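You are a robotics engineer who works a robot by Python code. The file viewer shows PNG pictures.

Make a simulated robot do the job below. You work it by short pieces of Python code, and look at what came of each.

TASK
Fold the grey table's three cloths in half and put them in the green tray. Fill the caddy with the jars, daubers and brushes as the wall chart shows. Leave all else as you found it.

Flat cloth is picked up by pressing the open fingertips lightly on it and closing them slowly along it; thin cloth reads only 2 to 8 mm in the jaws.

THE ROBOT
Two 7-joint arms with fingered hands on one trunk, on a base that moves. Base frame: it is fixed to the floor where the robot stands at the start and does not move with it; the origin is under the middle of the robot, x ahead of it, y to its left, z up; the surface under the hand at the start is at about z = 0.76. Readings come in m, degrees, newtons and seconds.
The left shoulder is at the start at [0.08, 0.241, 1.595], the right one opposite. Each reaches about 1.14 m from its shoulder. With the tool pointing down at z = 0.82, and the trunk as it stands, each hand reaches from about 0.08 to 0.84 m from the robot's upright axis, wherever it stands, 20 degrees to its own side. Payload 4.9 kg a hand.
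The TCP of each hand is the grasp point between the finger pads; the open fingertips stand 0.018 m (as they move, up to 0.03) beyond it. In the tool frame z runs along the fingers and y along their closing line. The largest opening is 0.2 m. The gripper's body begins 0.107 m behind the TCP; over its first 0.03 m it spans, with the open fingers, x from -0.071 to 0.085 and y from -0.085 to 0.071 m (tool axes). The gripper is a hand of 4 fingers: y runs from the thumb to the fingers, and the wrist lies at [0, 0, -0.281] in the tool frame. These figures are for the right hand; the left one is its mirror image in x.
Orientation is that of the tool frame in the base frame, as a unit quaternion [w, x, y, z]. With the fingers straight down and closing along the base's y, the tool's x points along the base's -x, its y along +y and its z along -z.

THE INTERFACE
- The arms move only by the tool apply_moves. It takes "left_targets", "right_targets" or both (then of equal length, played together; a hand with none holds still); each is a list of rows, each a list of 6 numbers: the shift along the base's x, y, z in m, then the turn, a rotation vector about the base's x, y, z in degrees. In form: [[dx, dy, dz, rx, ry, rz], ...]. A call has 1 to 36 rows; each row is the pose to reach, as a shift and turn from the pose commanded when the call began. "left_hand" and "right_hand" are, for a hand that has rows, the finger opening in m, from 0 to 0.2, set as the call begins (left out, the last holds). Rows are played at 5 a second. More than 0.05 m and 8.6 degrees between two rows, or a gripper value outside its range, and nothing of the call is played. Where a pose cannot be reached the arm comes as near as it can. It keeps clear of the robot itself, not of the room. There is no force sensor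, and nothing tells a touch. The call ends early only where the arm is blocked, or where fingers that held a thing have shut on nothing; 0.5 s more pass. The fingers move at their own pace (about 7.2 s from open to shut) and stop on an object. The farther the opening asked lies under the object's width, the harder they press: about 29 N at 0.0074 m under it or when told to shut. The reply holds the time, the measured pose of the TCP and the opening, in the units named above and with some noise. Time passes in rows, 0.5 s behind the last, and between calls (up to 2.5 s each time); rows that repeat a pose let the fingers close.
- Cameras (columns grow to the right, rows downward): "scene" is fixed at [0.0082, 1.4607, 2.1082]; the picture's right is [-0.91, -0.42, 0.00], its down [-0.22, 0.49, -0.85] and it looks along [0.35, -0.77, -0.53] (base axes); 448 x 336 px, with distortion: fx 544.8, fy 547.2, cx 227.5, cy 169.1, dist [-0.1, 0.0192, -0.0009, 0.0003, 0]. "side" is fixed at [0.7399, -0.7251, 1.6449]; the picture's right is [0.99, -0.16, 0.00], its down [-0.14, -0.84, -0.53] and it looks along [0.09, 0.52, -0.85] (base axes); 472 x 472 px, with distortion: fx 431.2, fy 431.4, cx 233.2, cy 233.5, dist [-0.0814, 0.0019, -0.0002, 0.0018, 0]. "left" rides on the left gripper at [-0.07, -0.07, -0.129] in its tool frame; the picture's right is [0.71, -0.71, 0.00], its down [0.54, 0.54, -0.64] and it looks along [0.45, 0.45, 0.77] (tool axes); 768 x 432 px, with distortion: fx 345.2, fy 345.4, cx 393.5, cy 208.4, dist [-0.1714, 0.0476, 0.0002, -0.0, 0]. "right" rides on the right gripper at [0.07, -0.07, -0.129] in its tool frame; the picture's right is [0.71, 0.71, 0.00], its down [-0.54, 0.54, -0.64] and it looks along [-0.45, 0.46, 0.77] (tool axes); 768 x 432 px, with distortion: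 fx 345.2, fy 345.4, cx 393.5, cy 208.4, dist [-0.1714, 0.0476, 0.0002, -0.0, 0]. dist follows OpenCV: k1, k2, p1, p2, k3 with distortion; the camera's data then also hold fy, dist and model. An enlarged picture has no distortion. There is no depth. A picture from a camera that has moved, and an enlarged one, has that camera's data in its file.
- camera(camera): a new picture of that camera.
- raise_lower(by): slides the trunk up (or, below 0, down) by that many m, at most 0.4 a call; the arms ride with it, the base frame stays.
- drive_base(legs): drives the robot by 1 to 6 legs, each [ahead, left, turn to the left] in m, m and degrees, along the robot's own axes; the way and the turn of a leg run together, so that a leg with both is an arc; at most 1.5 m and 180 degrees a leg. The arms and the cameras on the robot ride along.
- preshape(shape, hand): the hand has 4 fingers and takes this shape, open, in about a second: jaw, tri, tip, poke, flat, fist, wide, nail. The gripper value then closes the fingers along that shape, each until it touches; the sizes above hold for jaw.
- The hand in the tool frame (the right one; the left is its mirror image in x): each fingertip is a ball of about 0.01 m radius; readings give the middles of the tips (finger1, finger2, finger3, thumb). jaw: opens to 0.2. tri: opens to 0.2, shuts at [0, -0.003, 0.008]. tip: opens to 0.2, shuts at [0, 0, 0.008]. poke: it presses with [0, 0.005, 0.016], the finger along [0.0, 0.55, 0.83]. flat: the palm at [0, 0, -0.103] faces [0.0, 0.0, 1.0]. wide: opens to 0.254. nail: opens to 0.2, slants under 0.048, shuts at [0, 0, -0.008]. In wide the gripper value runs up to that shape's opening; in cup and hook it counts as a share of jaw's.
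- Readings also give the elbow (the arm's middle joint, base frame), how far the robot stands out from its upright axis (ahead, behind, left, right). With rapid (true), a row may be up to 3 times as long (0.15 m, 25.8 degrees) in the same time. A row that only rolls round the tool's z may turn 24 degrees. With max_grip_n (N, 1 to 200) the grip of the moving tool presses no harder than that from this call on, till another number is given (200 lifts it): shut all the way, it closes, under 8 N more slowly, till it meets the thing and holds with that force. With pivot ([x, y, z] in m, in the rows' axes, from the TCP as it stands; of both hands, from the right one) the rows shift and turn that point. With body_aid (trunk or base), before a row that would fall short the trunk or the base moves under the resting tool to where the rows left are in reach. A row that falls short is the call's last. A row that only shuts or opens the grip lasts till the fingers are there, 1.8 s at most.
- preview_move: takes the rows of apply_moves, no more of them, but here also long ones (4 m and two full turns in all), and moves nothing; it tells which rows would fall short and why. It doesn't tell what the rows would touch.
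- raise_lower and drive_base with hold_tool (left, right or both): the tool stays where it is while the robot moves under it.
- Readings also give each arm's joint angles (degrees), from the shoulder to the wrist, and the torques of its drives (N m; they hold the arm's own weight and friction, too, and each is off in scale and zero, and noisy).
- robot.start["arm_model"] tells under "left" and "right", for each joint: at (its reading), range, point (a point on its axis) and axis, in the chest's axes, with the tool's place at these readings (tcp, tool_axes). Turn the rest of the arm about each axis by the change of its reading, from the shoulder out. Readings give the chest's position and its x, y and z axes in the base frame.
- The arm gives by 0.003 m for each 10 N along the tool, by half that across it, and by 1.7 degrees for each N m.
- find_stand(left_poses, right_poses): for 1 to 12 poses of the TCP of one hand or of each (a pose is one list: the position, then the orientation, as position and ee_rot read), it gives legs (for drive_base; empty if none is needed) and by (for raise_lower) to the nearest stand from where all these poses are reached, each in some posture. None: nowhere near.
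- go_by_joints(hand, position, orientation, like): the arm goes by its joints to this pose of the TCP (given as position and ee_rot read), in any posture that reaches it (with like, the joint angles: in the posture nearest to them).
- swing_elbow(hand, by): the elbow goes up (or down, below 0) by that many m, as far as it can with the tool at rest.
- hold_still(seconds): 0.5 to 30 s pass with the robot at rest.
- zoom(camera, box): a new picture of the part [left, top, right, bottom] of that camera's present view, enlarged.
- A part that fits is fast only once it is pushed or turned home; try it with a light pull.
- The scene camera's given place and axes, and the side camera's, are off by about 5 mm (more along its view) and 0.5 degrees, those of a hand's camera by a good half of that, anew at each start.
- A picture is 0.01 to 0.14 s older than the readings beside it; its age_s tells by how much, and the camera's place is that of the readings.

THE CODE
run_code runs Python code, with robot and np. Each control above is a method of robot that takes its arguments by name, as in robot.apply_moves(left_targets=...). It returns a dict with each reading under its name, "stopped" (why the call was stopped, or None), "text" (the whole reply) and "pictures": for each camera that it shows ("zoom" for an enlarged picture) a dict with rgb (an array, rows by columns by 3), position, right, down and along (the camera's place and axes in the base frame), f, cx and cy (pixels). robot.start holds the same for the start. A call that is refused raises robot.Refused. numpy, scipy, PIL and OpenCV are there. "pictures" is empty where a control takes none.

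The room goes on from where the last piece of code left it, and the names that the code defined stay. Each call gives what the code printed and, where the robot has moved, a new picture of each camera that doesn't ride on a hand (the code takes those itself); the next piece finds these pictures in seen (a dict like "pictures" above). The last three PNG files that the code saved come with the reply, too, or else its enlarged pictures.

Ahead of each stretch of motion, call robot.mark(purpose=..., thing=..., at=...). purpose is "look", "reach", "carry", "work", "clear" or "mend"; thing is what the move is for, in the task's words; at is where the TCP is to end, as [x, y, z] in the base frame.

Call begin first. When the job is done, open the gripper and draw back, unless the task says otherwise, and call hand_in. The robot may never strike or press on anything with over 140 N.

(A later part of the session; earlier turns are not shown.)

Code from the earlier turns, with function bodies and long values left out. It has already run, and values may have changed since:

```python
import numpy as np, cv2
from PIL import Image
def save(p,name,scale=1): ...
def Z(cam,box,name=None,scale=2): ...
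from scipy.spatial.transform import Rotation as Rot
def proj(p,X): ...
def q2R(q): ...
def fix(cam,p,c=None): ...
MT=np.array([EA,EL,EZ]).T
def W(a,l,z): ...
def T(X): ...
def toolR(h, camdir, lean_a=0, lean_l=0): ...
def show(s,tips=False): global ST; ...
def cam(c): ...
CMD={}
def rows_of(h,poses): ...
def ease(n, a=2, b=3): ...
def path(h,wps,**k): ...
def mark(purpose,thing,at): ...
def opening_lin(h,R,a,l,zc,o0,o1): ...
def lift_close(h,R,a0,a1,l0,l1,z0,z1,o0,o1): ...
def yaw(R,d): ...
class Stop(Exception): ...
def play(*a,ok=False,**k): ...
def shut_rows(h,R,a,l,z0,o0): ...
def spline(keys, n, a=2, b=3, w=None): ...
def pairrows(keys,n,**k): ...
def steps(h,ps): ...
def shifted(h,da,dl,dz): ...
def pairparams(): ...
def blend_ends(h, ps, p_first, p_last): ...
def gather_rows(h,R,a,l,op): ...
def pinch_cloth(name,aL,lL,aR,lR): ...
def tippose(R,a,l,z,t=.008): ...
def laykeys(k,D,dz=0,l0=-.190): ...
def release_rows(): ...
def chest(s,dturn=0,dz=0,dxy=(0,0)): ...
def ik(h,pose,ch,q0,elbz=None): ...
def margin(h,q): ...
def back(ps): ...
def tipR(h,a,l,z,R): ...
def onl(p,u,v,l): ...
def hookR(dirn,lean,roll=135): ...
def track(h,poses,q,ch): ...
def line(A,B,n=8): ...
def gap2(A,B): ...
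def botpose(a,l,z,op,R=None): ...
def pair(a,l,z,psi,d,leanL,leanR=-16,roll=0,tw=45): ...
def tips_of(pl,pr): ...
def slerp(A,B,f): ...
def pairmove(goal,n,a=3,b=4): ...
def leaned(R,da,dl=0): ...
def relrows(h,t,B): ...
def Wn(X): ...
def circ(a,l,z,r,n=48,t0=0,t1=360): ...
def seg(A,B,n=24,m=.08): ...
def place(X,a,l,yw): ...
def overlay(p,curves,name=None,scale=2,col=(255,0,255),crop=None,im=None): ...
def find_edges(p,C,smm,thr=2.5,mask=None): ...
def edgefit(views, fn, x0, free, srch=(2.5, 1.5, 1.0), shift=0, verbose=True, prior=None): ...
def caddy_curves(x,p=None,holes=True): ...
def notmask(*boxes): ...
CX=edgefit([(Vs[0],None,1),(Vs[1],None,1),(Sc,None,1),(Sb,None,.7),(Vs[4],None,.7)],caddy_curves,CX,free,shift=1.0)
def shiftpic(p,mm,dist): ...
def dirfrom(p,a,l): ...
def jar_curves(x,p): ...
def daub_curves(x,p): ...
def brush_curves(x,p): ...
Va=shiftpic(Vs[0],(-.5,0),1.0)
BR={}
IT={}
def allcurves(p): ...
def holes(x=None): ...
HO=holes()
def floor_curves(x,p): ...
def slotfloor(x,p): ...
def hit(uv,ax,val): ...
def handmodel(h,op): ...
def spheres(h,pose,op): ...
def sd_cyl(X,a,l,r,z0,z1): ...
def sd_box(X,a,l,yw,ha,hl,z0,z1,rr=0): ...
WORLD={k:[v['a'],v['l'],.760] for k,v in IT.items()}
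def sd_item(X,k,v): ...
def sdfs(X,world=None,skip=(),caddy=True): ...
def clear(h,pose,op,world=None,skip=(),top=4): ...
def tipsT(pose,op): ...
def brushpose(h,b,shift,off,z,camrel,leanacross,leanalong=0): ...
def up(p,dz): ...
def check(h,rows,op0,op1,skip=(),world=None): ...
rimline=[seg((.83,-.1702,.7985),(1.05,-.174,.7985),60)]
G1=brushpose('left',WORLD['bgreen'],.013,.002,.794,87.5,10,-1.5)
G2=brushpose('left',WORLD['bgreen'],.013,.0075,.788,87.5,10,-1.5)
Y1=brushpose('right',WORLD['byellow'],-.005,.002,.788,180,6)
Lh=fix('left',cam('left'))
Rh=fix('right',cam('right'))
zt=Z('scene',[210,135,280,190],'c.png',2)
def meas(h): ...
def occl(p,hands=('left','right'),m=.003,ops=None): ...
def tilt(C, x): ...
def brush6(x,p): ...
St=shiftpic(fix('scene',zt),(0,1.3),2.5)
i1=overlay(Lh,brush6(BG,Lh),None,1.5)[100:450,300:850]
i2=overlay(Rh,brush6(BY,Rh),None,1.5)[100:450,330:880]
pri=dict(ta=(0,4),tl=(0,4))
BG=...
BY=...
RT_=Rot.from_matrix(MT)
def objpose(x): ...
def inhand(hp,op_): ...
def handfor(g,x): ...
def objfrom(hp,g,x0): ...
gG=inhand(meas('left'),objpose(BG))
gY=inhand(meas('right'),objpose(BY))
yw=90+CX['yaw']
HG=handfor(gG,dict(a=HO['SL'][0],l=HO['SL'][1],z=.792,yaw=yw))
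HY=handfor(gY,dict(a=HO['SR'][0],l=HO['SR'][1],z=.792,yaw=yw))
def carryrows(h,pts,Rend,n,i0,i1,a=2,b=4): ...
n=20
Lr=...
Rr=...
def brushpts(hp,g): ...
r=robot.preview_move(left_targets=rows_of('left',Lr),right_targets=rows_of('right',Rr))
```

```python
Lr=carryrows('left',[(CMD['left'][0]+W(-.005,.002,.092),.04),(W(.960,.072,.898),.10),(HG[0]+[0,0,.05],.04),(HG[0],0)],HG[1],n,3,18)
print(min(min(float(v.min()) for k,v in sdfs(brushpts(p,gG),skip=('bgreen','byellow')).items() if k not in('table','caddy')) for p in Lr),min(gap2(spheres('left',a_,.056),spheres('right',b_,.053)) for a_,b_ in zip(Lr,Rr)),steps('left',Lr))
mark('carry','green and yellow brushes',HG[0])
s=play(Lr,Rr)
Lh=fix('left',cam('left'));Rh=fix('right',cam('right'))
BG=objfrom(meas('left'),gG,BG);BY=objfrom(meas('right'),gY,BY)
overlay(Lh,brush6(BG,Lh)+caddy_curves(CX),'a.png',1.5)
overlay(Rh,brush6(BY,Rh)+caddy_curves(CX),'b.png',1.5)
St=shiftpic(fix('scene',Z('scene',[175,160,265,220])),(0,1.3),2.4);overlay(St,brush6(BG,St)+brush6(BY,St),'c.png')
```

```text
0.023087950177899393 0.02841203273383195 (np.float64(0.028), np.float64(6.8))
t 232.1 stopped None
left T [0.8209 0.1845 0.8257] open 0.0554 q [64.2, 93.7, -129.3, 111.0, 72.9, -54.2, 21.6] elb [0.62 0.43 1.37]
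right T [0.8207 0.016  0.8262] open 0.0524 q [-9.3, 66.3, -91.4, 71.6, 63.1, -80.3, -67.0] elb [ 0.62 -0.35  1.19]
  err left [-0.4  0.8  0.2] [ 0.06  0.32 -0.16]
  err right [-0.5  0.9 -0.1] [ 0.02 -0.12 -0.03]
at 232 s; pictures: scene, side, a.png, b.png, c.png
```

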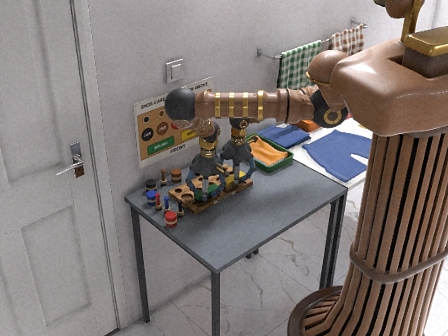

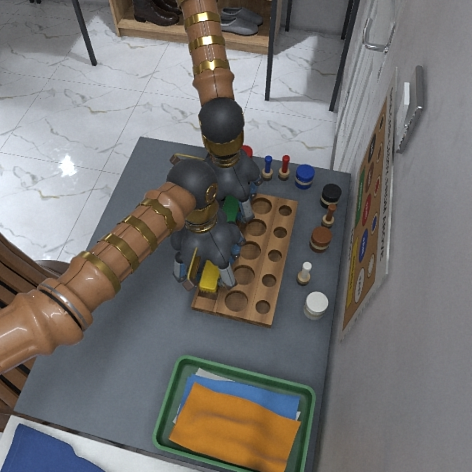

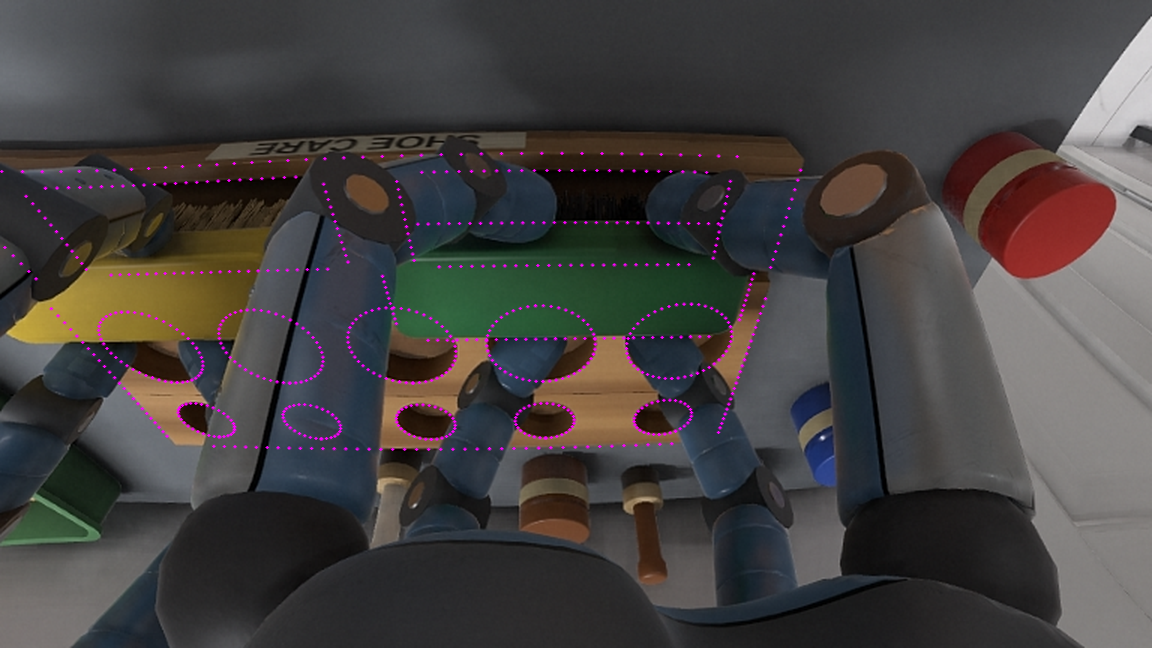

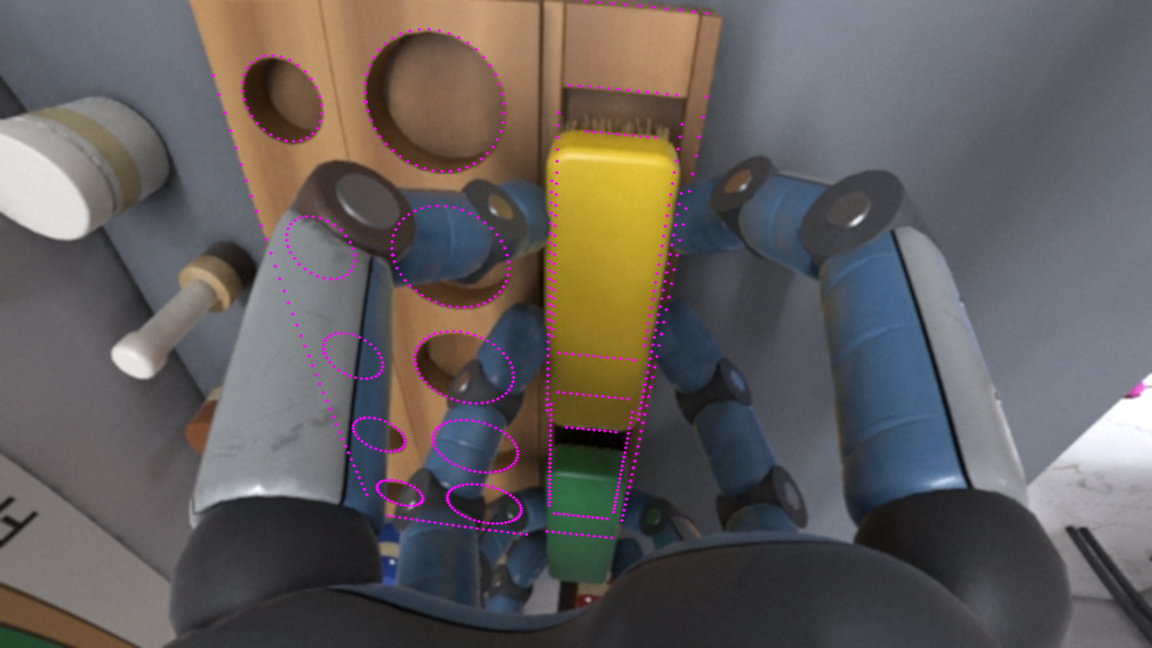

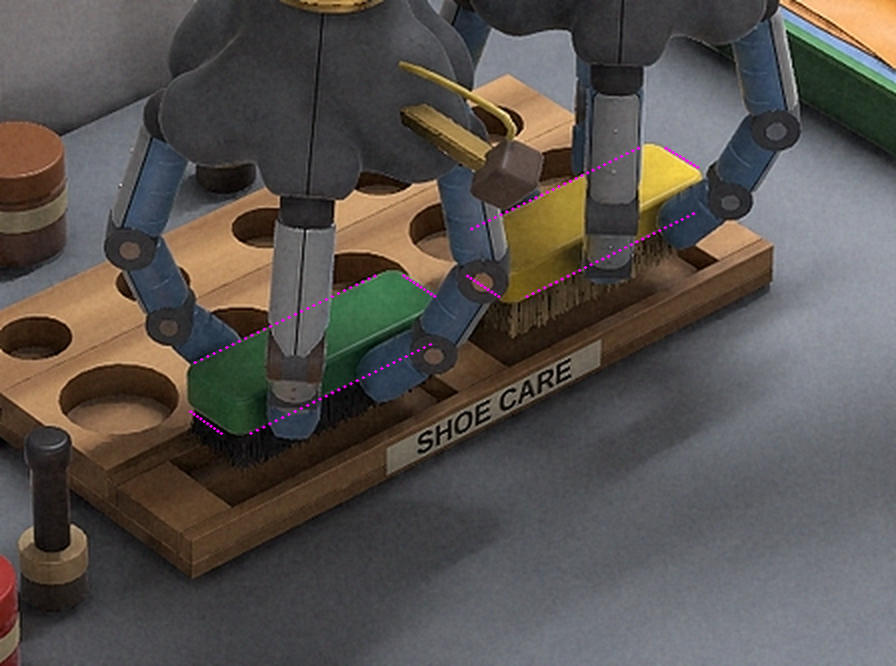

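```python
def both(*ms): return lambda uv,X: np.logical_and.reduce([m(uv,X) for m in ms])
def behind(p,things,m=.001):
    # masks points hidden by modelled things {name: [a,l,z(,yaw)]}
    o=T(p['position'])
    def mask(uv,X):
        X=X@MT;U=o-X;U/=np.linalg.norm(U,axis=1)[:,None];ok=np.ones(len(X),bool)
        Q=(X[:,None]+U[:,None]*np.arange(.002,.16,.003)[None,:,None]).reshape(-1,3)
        for k,v in things.items(): ok&=~(sd_item(Q,k,v).reshape(len(X),-1)<m).any(1)
        return ok
    return mask
def wl(x): return [x['a'],x['l'],x['z'],x.get('yaw',0)]
Dz=shiftpic(fix('side',Z('side',[160,180,290,330])),(-.5,-.1),.95)
BG=edgefit([(Lh,occl(Lh),1),(St,occl(St),1),(Rh,both(occl(Rh),behind(Rh,{'b':wl(BY)})),.7),(Dz,occl(Dz),1)],brush6,BG,['a','l','z','yaw','ta','tl'],srch=(1.5,1),shift=.4,prior=pri)
BY=edgefit([(Rh,occl(Rh),1),(St,occl(St),1),(Lh,occl(Lh),.7),(Dz,occl(Dz),1)],brush6,BY,['a','l','z','yaw','ta','tl'],srch=(1.5,1),shift=.4,prior=pri)
th={'bg':wl(BG),'by':wl(BY)}
for p in (Lh,Rh,St,Dz): edgefit([(p,both(occl(p),behind(p,th)),1)],caddy_curves,CX,['a','l'],srch=(1.5,1),shift=.01)
print(HO['SL'],HO['SR'],CX['a'],CX['l'])
```

```text
{'a': 0.8206, 'l': 0.1738, 'z': 0.7927, 'yaw': 89.7586, 'ta': 0.665, 'tl': -0.9887}
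[(45, 0.1, [-0.1, -0.4]), (36, 0.14, [-0.8, 0.0]), (76, 0.39, [0.2, 0.2]), (14, 0.18, [0.2, 0.0])]
{'a': 0.8208, 'l': 0.0257, 'z': 0.791, 'yaw': 90.2156, 'ta': -1.0177, 'tl': -0.4902}
[(66, 0.14, [0.2, 0.3]), (25, 0.08, [0.0, -0.1]), (19, 0.14, [0.0, -0.3]), (23, 0.08, [0.5, 0.3])]
{'a': 0.8844, 'l': 0.0988}
[(163, 0.23, [-0.0, -0.0])]
{'a': 0.8846, 'l': 0.0994}
[(173, 0.17, [-0.0, 0.0])]
{'a': 0.8853, 'l': 0.0986}
[(306, 0.09, [0.0, -0.0])]
{'a': 0.8851, 'l': 0.0986}
[(476, 0.11, [-0.0, 0.0])]
[0.82226533 0.1745127 ] [0.81993841 0.02469118] 0.8850440681219682 0.09860882866600625
at 232 s; pictures: 411_zoom.png
```

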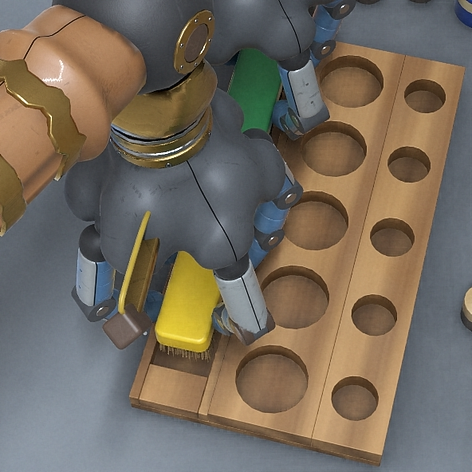

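```python
def corrected(h,x,goal):
    # commanded pose that brings the thing seen at x to goal, allowing for the arm's present following error
    g=inhand(CMD[h],objpose(x));return handfor(g,goal)
PG=corrected('left',BG,dict(a=HO['SL'][0]-.0003,l=HO['SL'][1],z=.7708,yaw=yw+.3,ta=.3,tl=-.5))
PY=corrected('right',BY,dict(a=HO['SR'][0],l=HO['SR'][1]+.0003,z=.7703,yaw=yw+.3,ta=-.5,tl=-.2))
Lr=path('left',[(*up(PG,.016),.003),PG],n=5,a=1,b=4);Rr=path('right',[(*up(PY,.015),.003),PY],n=5,a=1,b=4)
mark('carry','green and yellow brushes',PG[0])
s=play(Lr,Rr,tips=True)
Lh=fix('left',cam('left'));Rh=fix('right',cam('right'));save(Lh,'a.png',1.5);save(Rh,'b.png',1.5)
St=shiftpic(fix('scene',Z('scene',[175,160,265,220])),(0,1.3),2.4)
BG.update(a=HO['SL'][0],l=HO['SL'][1],z=.770,yaw=yw,ta=0,tl=0);BY.update(a=HO['SR'][0],l=HO['SR'][1],z=.770,yaw=yw,ta=0,tl=0)
overlay(St,brush6(BG,St)+brush6(BY,St),'c.png')
```

```text
t 233.8 stopped None
left T [0.8222 0.1851 0.8033] open 0.0554 q [64.9, 90.9, -129.6, 109.5, 70.5, -53.9, 21.1] elb [0.62 0.44 1.34]
   tips [[-0.0343, -0.0035, 0.0059], [0.0026, 0.0319, 0.0061], [0.0335, 0.0034, 0.0063], [0.0003, -0.0347, 0.0068]] 
   tq [0.41, 28.7, 11.52, 1.83, -0.04, 0.24, -0.11] tipz [0.795  0.7975 0.7993 0.7965]
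right T [0.8201 0.0145 0.8059] open 0.0524 q [-10.1, 65.6, -92.2, 69.4, 63.3, -79.0, -67.3] elb [ 0.62 -0.35  1.18]
   tips [[0.0345, 0.0039, 0.0072], [0.0031, 0.0327, 0.0055], [-0.0334, -0.003, 0.006], [-0.0004, -0.034, 0.0068]] 
   tq [-0.18, 51.12, 12.54, 6.08, -0.03, -0.16, 0.22] tipz [0.7972 0.7982 0.8013 0.8013]
  err left [-0.4  0.3 -0.2] [-0.11  0.23  0.16]
  err right [-0.4 -0.1  0.2] [-0.11 -0.24  0.29]
at 234 s; pictures: scene, side, a.png, b.png, c.png
```

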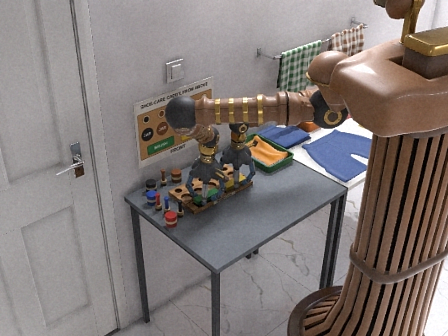

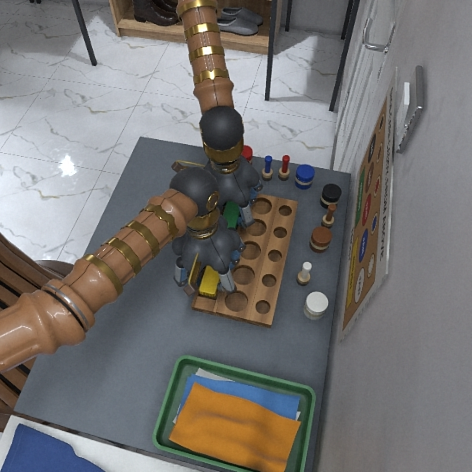

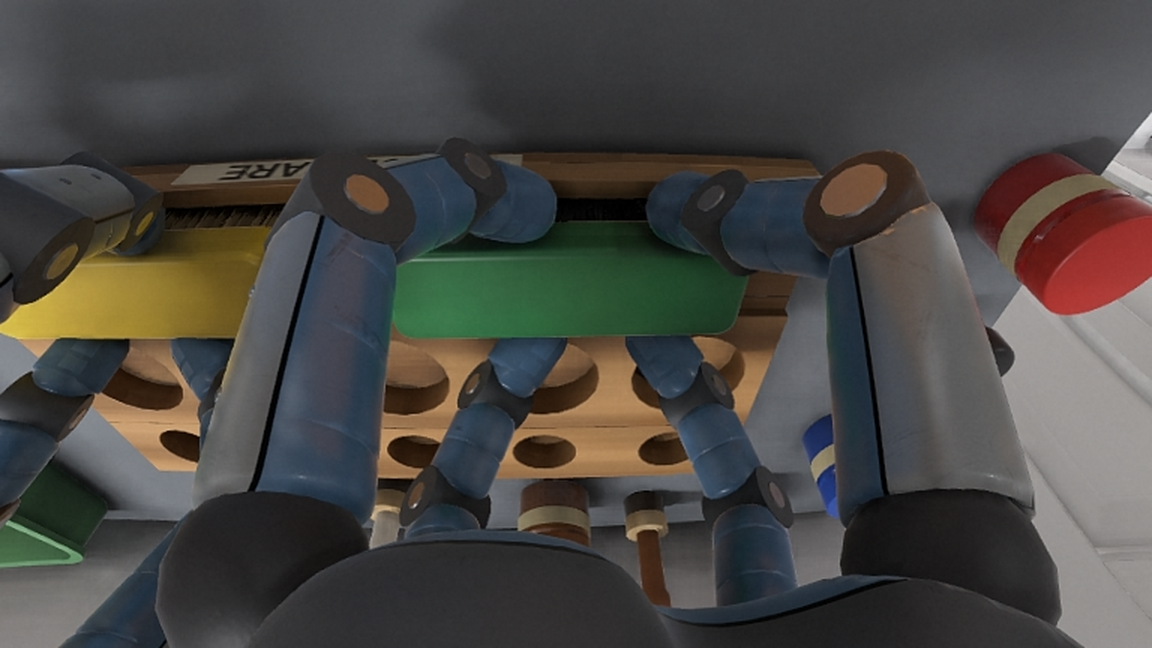

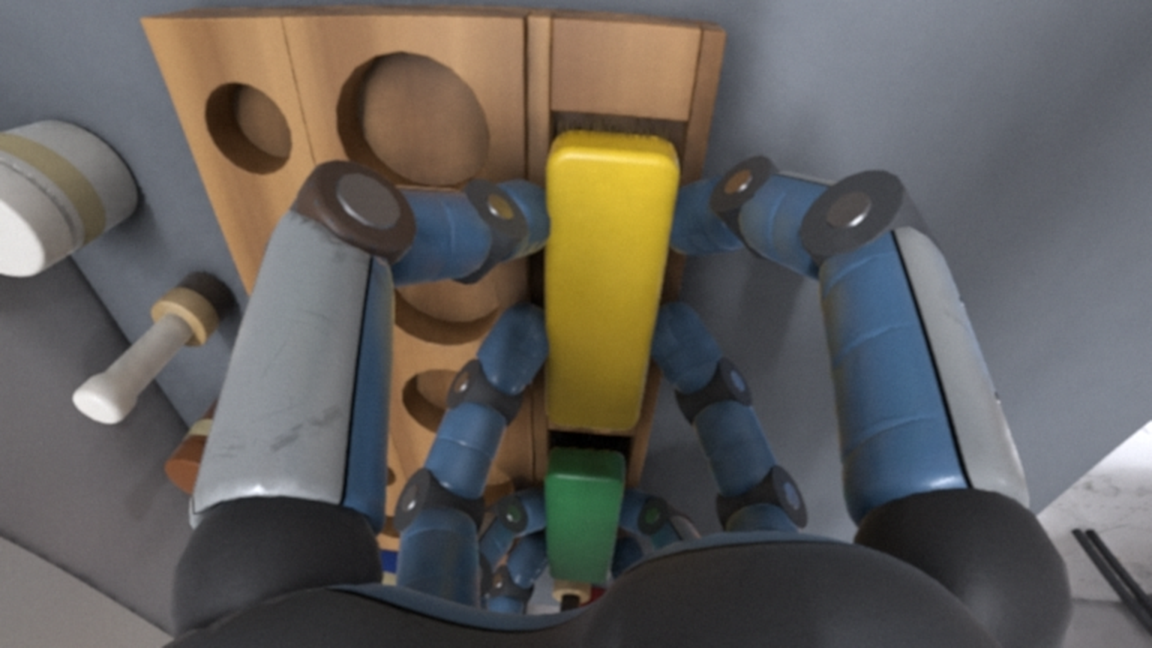

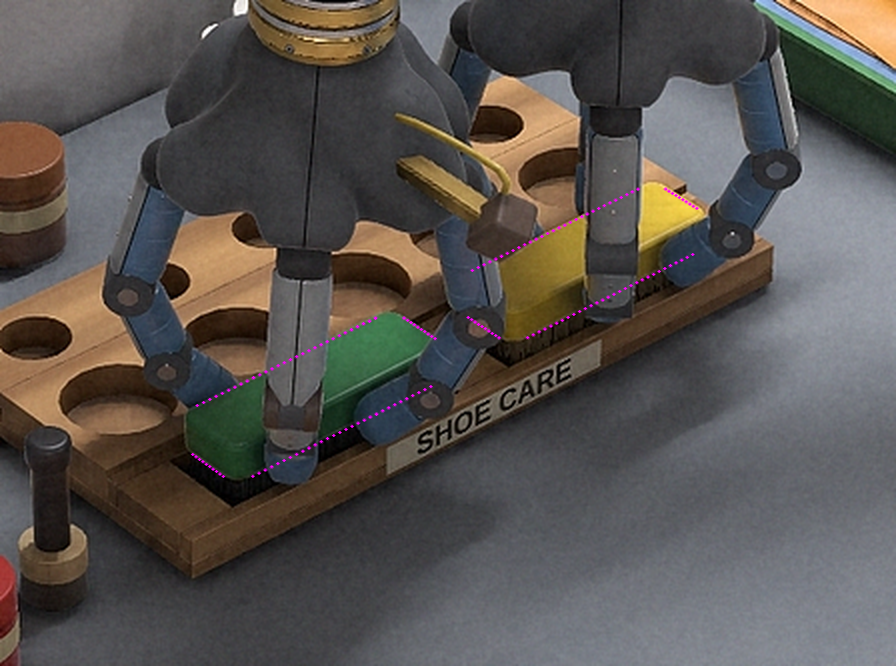

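```python
WORLD['bgreen']=[*HO['SL'],.770,yw];WORLD['byellow']=[*HO['SR'],.770,yw]
def grippose(k,camdir,la,ll,da=0,dl=0,z=None,world=None):
    v=(WORLD if world is None else world)[k];z=(v[2]+(.038 if k[0]=='j' else .062)) if z is None else z
    return tippose(toolR('left',camdir,la,ll),v[0]+da,v[1]+dl,z)
def minop(k,pose,gap=.004):
    v=WORLD[k];r=(.023 if k[0]=='j' else .009)+.01+gap
    for op in np.arange(.016,.11,.002):
        t=tipsT(pose,op)
        if np.hypot(t[:,0]-v[0],t[:,1]-v[1]).min()>=r: return op
def score(k,pose,op,world):
    c={}
    for dz in (0,.015,.035):
        for n_,v in clear('left',up(pose,dz),op,world,skip=(k,),top=3).items(): c[n_]=min(c.get(n_,9),v)
    return min(c.values()),dict(sorted(c.items(),key=lambda kv:kv[1])[:3])
def search(k,world,cams=(150,160,170,180,190,200,210,225),las=(0,-6,-12),lls=(0,-8,8),das=(0,),top=3):
    out=[]
    for cd in cams:
        for la in las:
            for ll in lls:
                for da in das:
                    p=grippose(k,cd,la,ll,da);op=minop(k,p);s_,c=score(k,p,op,world)
                    out.append((min(s_,.012)-.0002*np.hypot(la,ll)-.15*abs(da),cd,la,ll,da,round(op,3),c))
    out.sort(key=lambda t:-t[0]);return out[:top]
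for k in ('jred','jblue'):
    print(k);[print('  ',r[1:]) for r in search(k,WORLD)]
for k in ('jblack','jbrown','jwhite'):
    print(k);[print('  ',r[1:]) for r in search(k,WORLD,cams=(170,175,180,185,190),las=(-12,-16),lls=(0,-5,5),das=(-.005,-.01,-.015,-.02))]
```

```text
jred
   (180, 0, 0, 0, np.float64(0.056), {'dblue': 0.0071, 'dblack': 0.0076, 'table': 0.028})
   (180, -6, 8, 0, np.float64(0.056), {'dblack': 0.0084, 'dblue': 0.0096, 'table': 0.0215})
   (180, 0, 8, 0, np.float64(0.056), {'dblue': 0.0062, 'dblack': 0.0101, 'table': 0.0243})
jblue
   (170, -6, 8, 0, np.float64(0.056), {'dred': 0.0144, 'jblack': 0.015, 'table': 0.0214})
   (170, -12, 0, 0, np.float64(0.056), {'dred': 0.0139, 'jblack': 0.0144, 'dblue': 0.021})
   (170, -12, 8, 0, np.float64(0.058), {'dred': 0.0147, 'dblue': 0.016, 'jblack': 0.0176})
jblack
   (170, -16, -5, -0.005, np.float64(0.066), {'wall': -0.0039, 'jblue': -0.002, 'dbrown': 0.0022})
   (175, -12, -5, -0.005, np.float64(0.064), {'wall': -0.0047, 'jblue': -0.001, 'dbrown': 0.0099})
   (175, -12, 0, -0.005, np.float64(0.064), {'wall': -0.0051, 'jblue': -0.0041, 'dbrown': 0.0109})
jbrown
   (180, -12, 0, -0.005, np.float64(0.062), {'wall': 0.0043, 'dbrown': 0.0052, 'caddy': 0.0177})
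   (180, -16, -5, -0.005, np.float64(0.064), {'dbrown': 0.0052, 'wall': 0.0081, 'caddy': 0.0115})
   (175, -16, 0, -0.01, np.float64(0.07), {'dbrown': 0.0055, 'caddy': 0.0079, 'wall': 0.0082})
jwhite
   (180, -16, 0, -0.02, np.float64(0.078), {'wall': 0.0094, 'caddy': 0.0102, 'dwhite': 0.0112})
   (180, -16, 5, -0.02, np.float64(0.08), {'wall': 0.0082, 'dwhite': 0.0111, 'caddy': 0.013})
   (180, -16, 0, -0.015, np.float64(0.074), {'wall': 0.0055, 'dwhite': 0.0096, 'caddy': 0.0138})
at 234 s; pictures: none, as the robot has not moved
```

```python
GR=grippose('jred',180,-4,5,z=.7985)
hov=up(GR,.036)
n=13
Lr=[CMD['left']]*2+carryrows('left',[(CMD['left'][0]+W(0,0,.082),.04),(hov[0]+W(0,-.004,.052),.04),(hov[0],0)],GR[1],n,2,11,a=2,b=3)
park=(W(.60,-.17,.95),toolR('right',-90,-5,0))
Rr=[CMD['right']]*2+carryrows('right',[(CMD['right'][0]+W(0,0,.07),.04),(park[0],0)],park[1],n,2,12,a=2,b=4)
print(steps('left',Lr),steps('right',Rr),check('left',Lr,.056,.069,skip=('bgreen',)),check('right',Rr,.053,.069,skip=('byellow',)),min(gap2(spheres('left',a_,.069),spheres('right',b_,.069)) for a_,b_ in zip(Lr,Rr)))
print(check('left',Lr[4:],.069,.069))
r=robot.preview_move(left_targets=rows_of('left',Lr+[GR]),right_targets=rows_of('right',Rr+[Rr[-1]]));print(r['text'][:100])
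if r['text'].startswith('every row'):
    mark('reach','red jar',GR[0])
    s=play(Lr,Rr,lh=.069,rh=.069)
    Lh=fix('left',cam('left'));overlay(Lh,allcurves(Lh)[:30],'a.png',1.5)
    St=shiftpic(fix('scene',Z('scene',[150,160,265,235])),(0,1.3),2.4);overlay(St,brush6(BG,St)+brush6(BY,St),'b.png')
```

```text
(np.float64(0.027), np.float64(1.2)) (np.float64(0.036), np.float64(0.3)) {'caddy': (-0.0003, 0), 'dblack': (0.0131, 14), 'dblue': (0.0171, 14), 'jred': (0.0192, 14)} {'caddy': (0.003, 0), 'table': (0.0252, 1), 'bgreen': (0.0516, 1), 'tray': (0.1234, 7)} 0.027135959261257517
{'dblack': (0.0131, 10), 'dblue': (0.0171, 10), 'jred': (0.0192, 10), 'bgreen': (0.0325, 0)}
every row is in reach
left fingertips at the last pose, as now bent (base frame): [[0.857, 0.013, 0.
t 238.0 stopped None
left T [0.8093 0.3699 0.842 ] open 0.07 q [85.6, 94.8, -126.6, 102.8, 89.5, -47.4, -17.3] elb [0.48 0.52 1.37]
right T [ 0.5995 -0.1693  0.9508] open 0.0693 q [23.7, 68.8, -98.7, 131.2, 63.0, -98.2, -40.8] elb [ 0.57 -0.58  1.19]
  err left [-0.4  0.5 -0.5] [0.06 0.25 0.05]
  err right [-0.5  0.7  0.8] [-0.35 -0.21 -0.09]
at 238 s; pictures: scene, side, a.png, b.png
```

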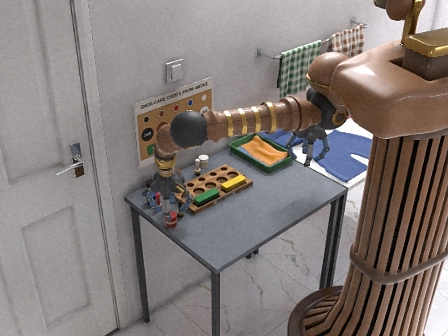

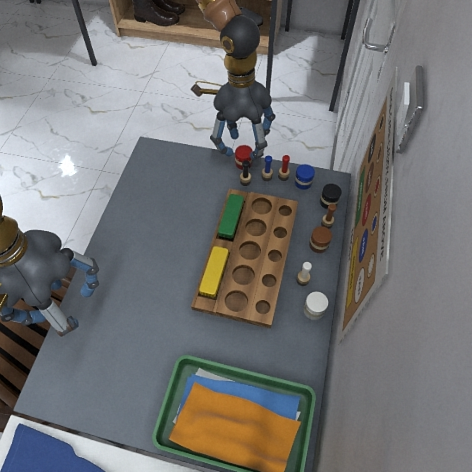

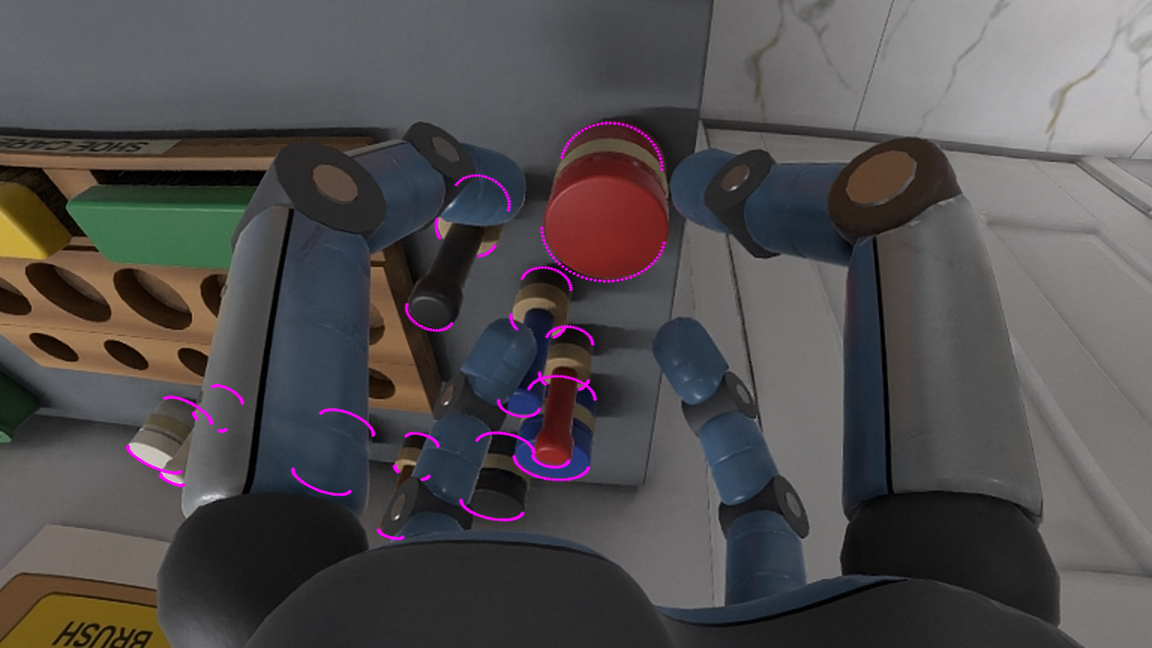

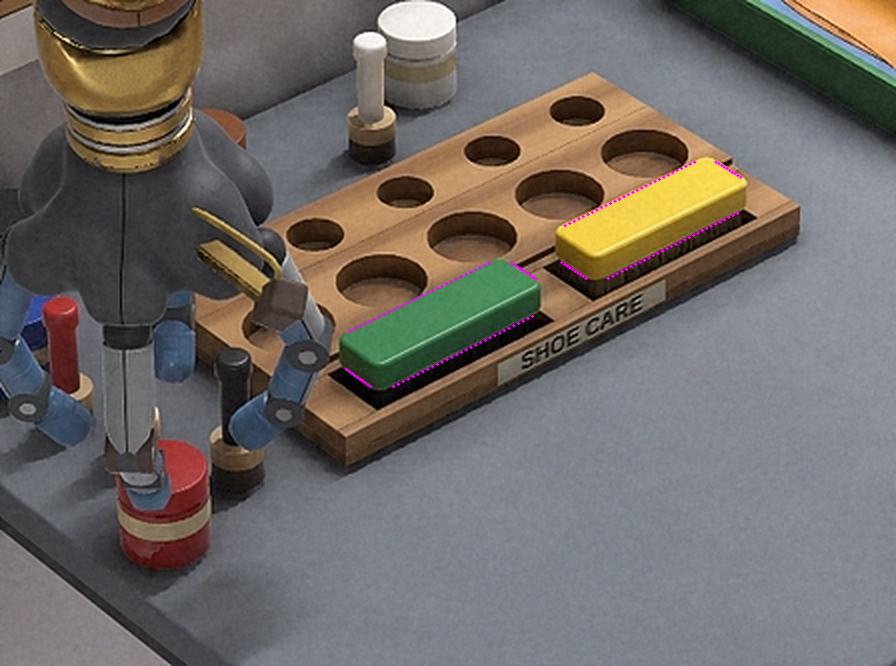

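```python
def jar6(x,p):
    d=dirfrom(p,x['a'],x['l']);a,l,z=x['a'],x['l'],x['z']
    return [tilt(C,x) for C in (circ(a,l,z+x['h']-.001,x['r'],40,d-85,d+85),circ(a,l,z+.001,x['rb'],36,d+108,d+252),circ(a,l,z+x['b0'],x['rl'],30,d+115,d+245),circ(a,l,z+x['b1'],x['rl'],30,d+115,d+245))]
x=dict(IT['jred']);x.update(b0=.0165,b1=.027,rl=.0228,ta=0,tl=0)
zl=fix('left',Z('left',[330,60,480,210]))
JM=edgefit([(zl,occl(zl),1),(St,occl(St),1),(Va,behind(Va,{'d':WORLD['dblack']}),1)],jar6,x,['a','l','h','r','rb','b0','b1'],srch=(2.5,1.5,1),shift=.4)
overlay(zl,jar6(JM,zl),'a.png',1.5)
def grip(k,G,op,name,force=12,n=5,mid=None):
    mark('reach',name,G[0])
    rows=path('left',([] if mid is None else [mid])+[G],n=n,a=2,b=3);print('descent',check('left',rows,ST['left_opening'],op,skip=(k,)),clear('left',G,op,top=3))
    play(rows,None,lh=op);return play([G]*2,None,lh=0,max_grip_n=force,tips=True)
GR=grippose('jred',180,-4,5,z=.7995,dl=.0003)
s=grip('jred',GR,.057,'red jar')
def views(k,box=None):
    c=CMD['left'][0]+CMD['left'][1].apply([0,0,.02]);out=[]
    p=fix('left',Z('left',[250,40,550,340]));out.append(p)
    for cn,sh,dist,hw in (('scene',(0,1.3),2.4,24),('side',(-.5,-.1),.95,45)):
        u,v=proj(fix(cn,robot.start['pictures'][cn]),[c])[0];out.append(shiftpic(fix(cn,Z(cn,[int(u-hw),int(v-hw),int(u+hw),int(v+hw)])),sh,dist))
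    return out
def sheet(V,fn,name='a.png'):
    ims=[overlay(p,fn(p),None,600/p['rgb'].shape[0]) for p in V]
    ims=[im[:598,max(0,(im.shape[1]-560)//2):][:,:560] for im in ims];Image.fromarray(np.hstack(ims)).save(name)
def fitheld(k,x,V,fn,srch=(3,2,1),pr=6):
    oth={n:v for n,v in WORLD.items() if n!=k}
    return edgefit([(p,both(occl(p),behind(p,oth)),w) for p,w in zip(V,(1,1,1))],fn,x,['a','l','z','ta','tl'],srch=srch,shift=.3,prior=dict(ta=(x['ta'],pr),tl=(x['tl'],pr)))
V=views('jred');X=dict(JM);X['z']=.761;X=fitheld('jred',X,V,jar6);sheet(V,lambda p:jar6(X,p),'b.png')
```

```text
{'a': 0.8097, 'l': 0.3695, 'h': 0.0487, 'r': 0.0227, 'rb': 0.0226, 'b0': 0.019, 'b1': 0.0302}
[(135, 0.1, [0.1, -0.1]), (114, 0.11, [-0.0, -1.2]), (97, 0.05, [0.3, 0.2])]
descent {'dblack': (0.008, 2), 'dblue': (0.0084, 2), 'table': (0.0252, 4), 'dred': (0.051, 4)} {'jred': 0.0051, 'dblack': 0.0081, 'dblue': 0.0084}
t 239.5 stopped None
left T [0.8095 0.3704 0.8071] open 0.056 q [84.8, 91.4, -128.1, 100.0, 87.0, -46.4, -17.4] elb [0.48 0.52 1.34]
right T [ 0.5996 -0.1692  0.9506] open 0.0693 q [23.7, 68.8, -98.7, 131.1, 63.1, -98.3, -40.9] elb [ 0.57 -0.58  1.19]
  err left [-0.2  0.7 -0.4] [0.06 0.25 0.05]
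t 241.0 stopped None
left T [0.8092 0.3696 0.8068] open 0.0398 q [84.8, 91.4, -128.2, 100.1, 86.8, -46.4, -17.1] elb [0.49 0.52 1.35]
   tips [[-0.0295, -0.0003, 0.0086], [0.0001, 0.0289, 0.0087], [0.0303, 0.0003, 0.008], [0.0, -0.0305, 0.0076]] 
   tq [0.2, 30.19, 12.15, 0.55, 0.12, 0.45, -0.11] tipz [0.7987 0.8012 0.7984 0.796 ]
right T [ 0.5995 -0.1693  0.9507] open 0.0693 q [23.7, 68.8, -98.7, 131.1, 63.1, -98.3, -40.9] elb [ 0.57 -0.58  1.19]
   tips [[0.0439, 0.0014, 0.0082], [-0.0002, 0.0437, 0.0077], [-0.0435, -0.0012, 0.0081], [-0.0006, -0.0439, 0.0074]] 
   tq [0.25, 33.89, 11.53, 6.63, -0.15, -0.04, 0.19] tipz [0.9399 0.9401 0.9452 0.9464]
  err left [-0.5 -0.1 -0.7] [0.06 0.25 0.05]
{'a': 0.8103, 'l': 0.3674, 'z': 0.7602, 'ta': -0.5188, 'tl': 0.623}
[(90, 0.05, [0.4, -0.2]), (77, 0.12, [0.0, -1.1]), (69, 0.04, [0.1, 0.1])]
at 241 s; pictures: scene, side, a.png, b.png
```

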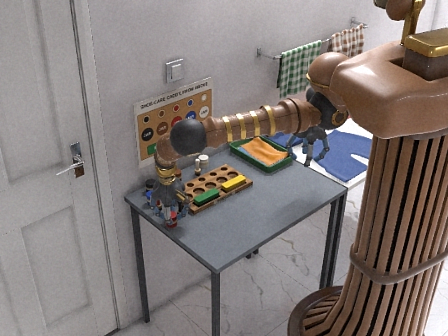

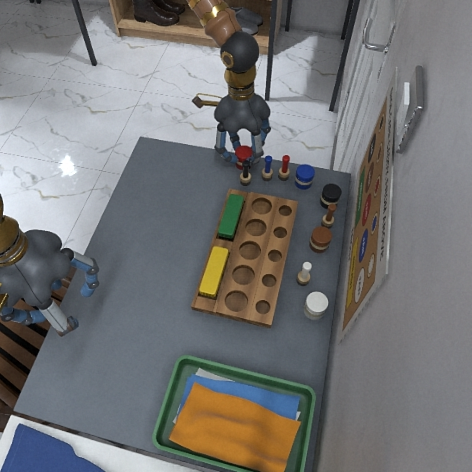

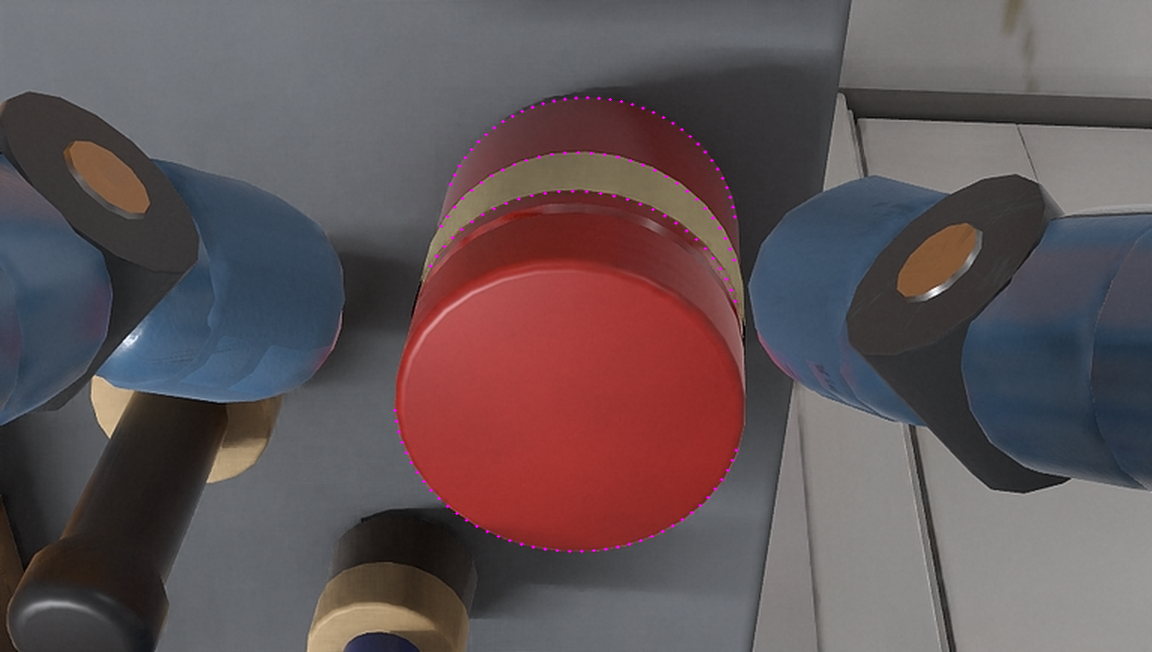

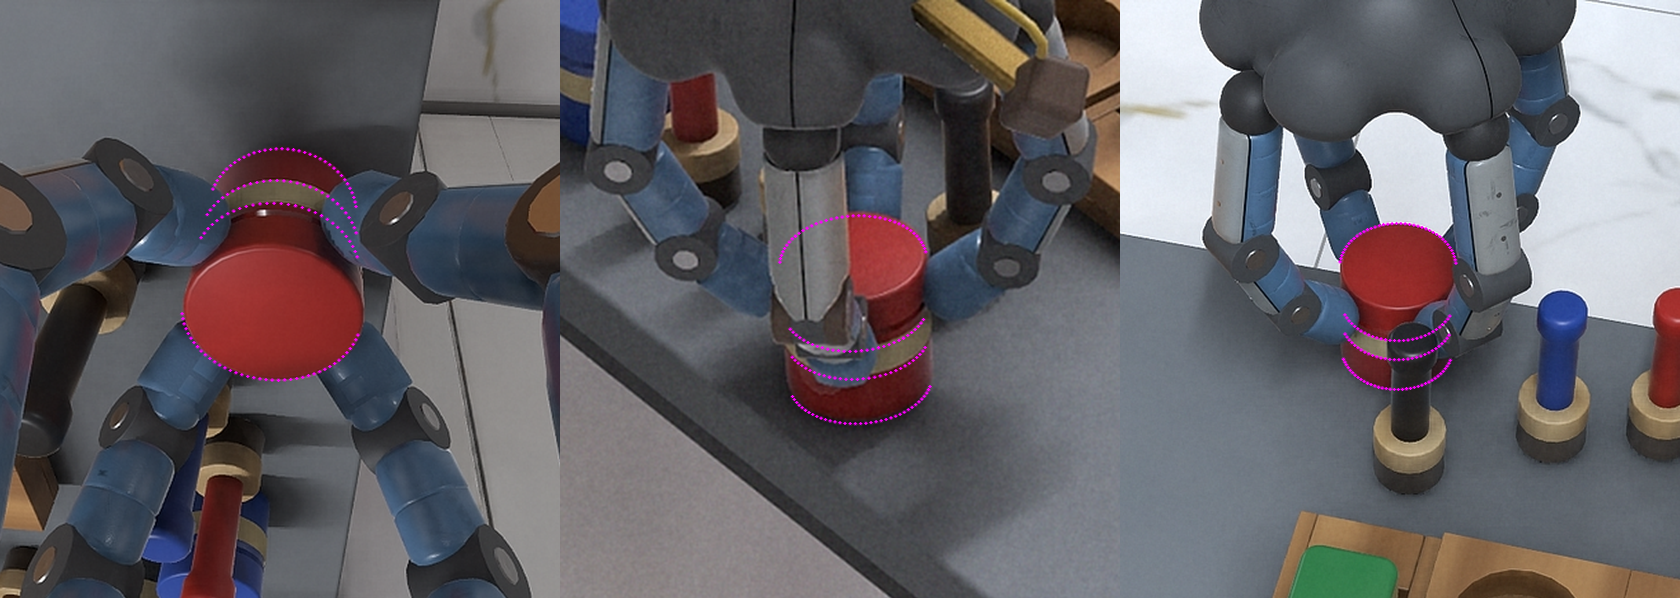

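```python
def objpts(hp,g,k):
    r,h=(.023,.0495) if k[0]=='j' else (.0136,.026)
    X=np.array([[r*np.cos(t),r*np.sin(t),w] for t in np.linspace(0,6.28,13) for w in (0,h)]);return (hp[0]+hp[1].apply(g[0]+g[1].apply(X)))@MT
def carry(k,X,hole,name,camdir=None,zc=.858,n=None,out=(0,0),via=None,zh=.794,go=True):
    global HELD
    g=inhand(meas('left'),objpose(X));goal=dict(a=HO[hole][0],l=HO[hole][1],z=zh,yaw=0)
    if camdir is not None:
        H=handfor(g,goal);c=T(H[1].apply([-1,-1,0]));goal['yaw']=(camdir-np.degrees(np.arctan2(c[1],c[0]))+180)%360-180
    H=handfor(g,goal);P=(H[0]+[0,0,.770-zh],H[1]);op=ST['left_opening']
    pts=[(CMD['left'][0]+W(out[0],out[1],zc-X['z']+.012),.035)]+([] if via is None else via)+[(H[0]+[0,0,zc-zh],.04),(H[0],0)]
    if n is None:
        Lg=sum(np.linalg.norm(b-a_) for a_,b in zip([CMD['left'][0]]+[p for p,_ in pts],[p for p,_ in pts]));n=int(np.ceil(Lg/.034))+3
    rows=carryrows('left',pts,H[1],n,2,n-2,a=3,b=4)
    print(n,steps('left',rows),'hand',check('left',rows,op,op,skip=(k,)),'\nplace',clear('left',P,op+.018,skip=(k,)))
    fine=[q for A,B in zip(rows,rows[1:]) for q in line(A,B,4)];oc={}
    for p in fine:
        for n_,v in sdfs(objpts(p,g,k),skip=(k,)).items(): oc[n_]=min(oc.get(n_,9),round(float(v.min()),4))
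    print('thing',dict(sorted(oc.items(),key=lambda kv:kv[1])[:5]))
    r=robot.preview_move(left_targets=rows_of('left',rows+[P]));print(r['text'][:60])
    HELD=(k,g,hole,name)
    if go and r['text'].startswith('every row'):
        mark('carry',name,P[0]);play(rows,None);return True
    return rows
def hole_curves(x,p,hole): return [circ(x['a'],x['l'],CX['z'],CX['rj'] if hole[0]=='J' else CX['rd'],72)]
def survey(X,fn):
    k,g,hole,name=HELD;X0=objfrom(meas('left'),g,X);X0['yaw']=0;V=views(k);X1=fitheld(k,X0,V,fn,srch=(2.5,1.5,1))
    print('expected',{q:round(X0[q],4) for q in ('a','l','z','ta','tl')},'hole',HO[hole].round(4))
    th=dict(WORLD);th[k]=[X1['a'],X1['l'],X1['z']]
    for p in V: edgefit([(p,both(occl(p),behind(p,th)),1)],caddy_curves,CX,['a','l'],srch=(1.5,1),shift=.01)
    sheet(V,lambda p:fn(X1,p)+hole_curves(dict(a=HO[hole][0],l=HO[hole][1]),p,hole));return X1
if carry('jred',X,'J3','red jar',camdir=179) is True: X=survey(X,jar6)
```

```text
17 (np.float64(0.032), np.float64(0.1)) hand {'dblack': (0.0093, 0), 'dblue': (0.0136, 0), 'bgreen': (0.025, 16), 'byellow': (0.027, 16)} 
place {'bgreen': 0.0075, 'byellow': 0.0076, 'caddy': 0.009, 'table': 0.035}
thing {'caddy': 0.008, 'table': 0.0097, 'dblack': 0.0262, 'byellow': 0.0275, 'bgreen': 0.0276}
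every row is in reach
left fingertips at the last pose, as n
t 244.9 stopped None
left T [0.8839 0.1001 0.8405] open 0.0396 q [58.4, 90.7, -123.7, 102.9, 81.5, -51.4, 13.7] elb [0.65 0.4  1.35]
right T [ 0.5992 -0.1699  0.9506] open 0.0693 q [23.8, 68.4, -99.9, 130.7, 62.0, -97.6, -41.0] elb [ 0.56 -0.58  1.2 ]
  err left [-0.5 -0.1 -0.1] [-0.24 -0.05 -0.11]
{'a': 0.8843, 'l': 0.0984, 'z': 0.794, 'ta': 0.0055, 'tl': 0.1678}
[(90, 0.05, [0.4, -0.3]), (79, 0.1, [0.0, -0.5]), (83, 0.08, [0.1, 0.1])]
expected {'a': np.float64(0.8846), 'l': np.float64(0.0983), 'z': np.float64(0.7939), 'ta': np.float64(-0.0547), 'tl': np.float64(0.2419)} hole [0.885  0.0986]
{'a': 0.8845, 'l': 0.0991}
[(138, 0.19, [0.0, -0.0])]
{'a': 0.8852, 'l': 0.0987}
[(360, 0.09, [0.0, 0.0])]
{'a': 0.8853, 'l': 0.0984}
[(228, 0.14, [-0.0, 0.0])]
at 245 s; pictures: scene, side, a.png
```

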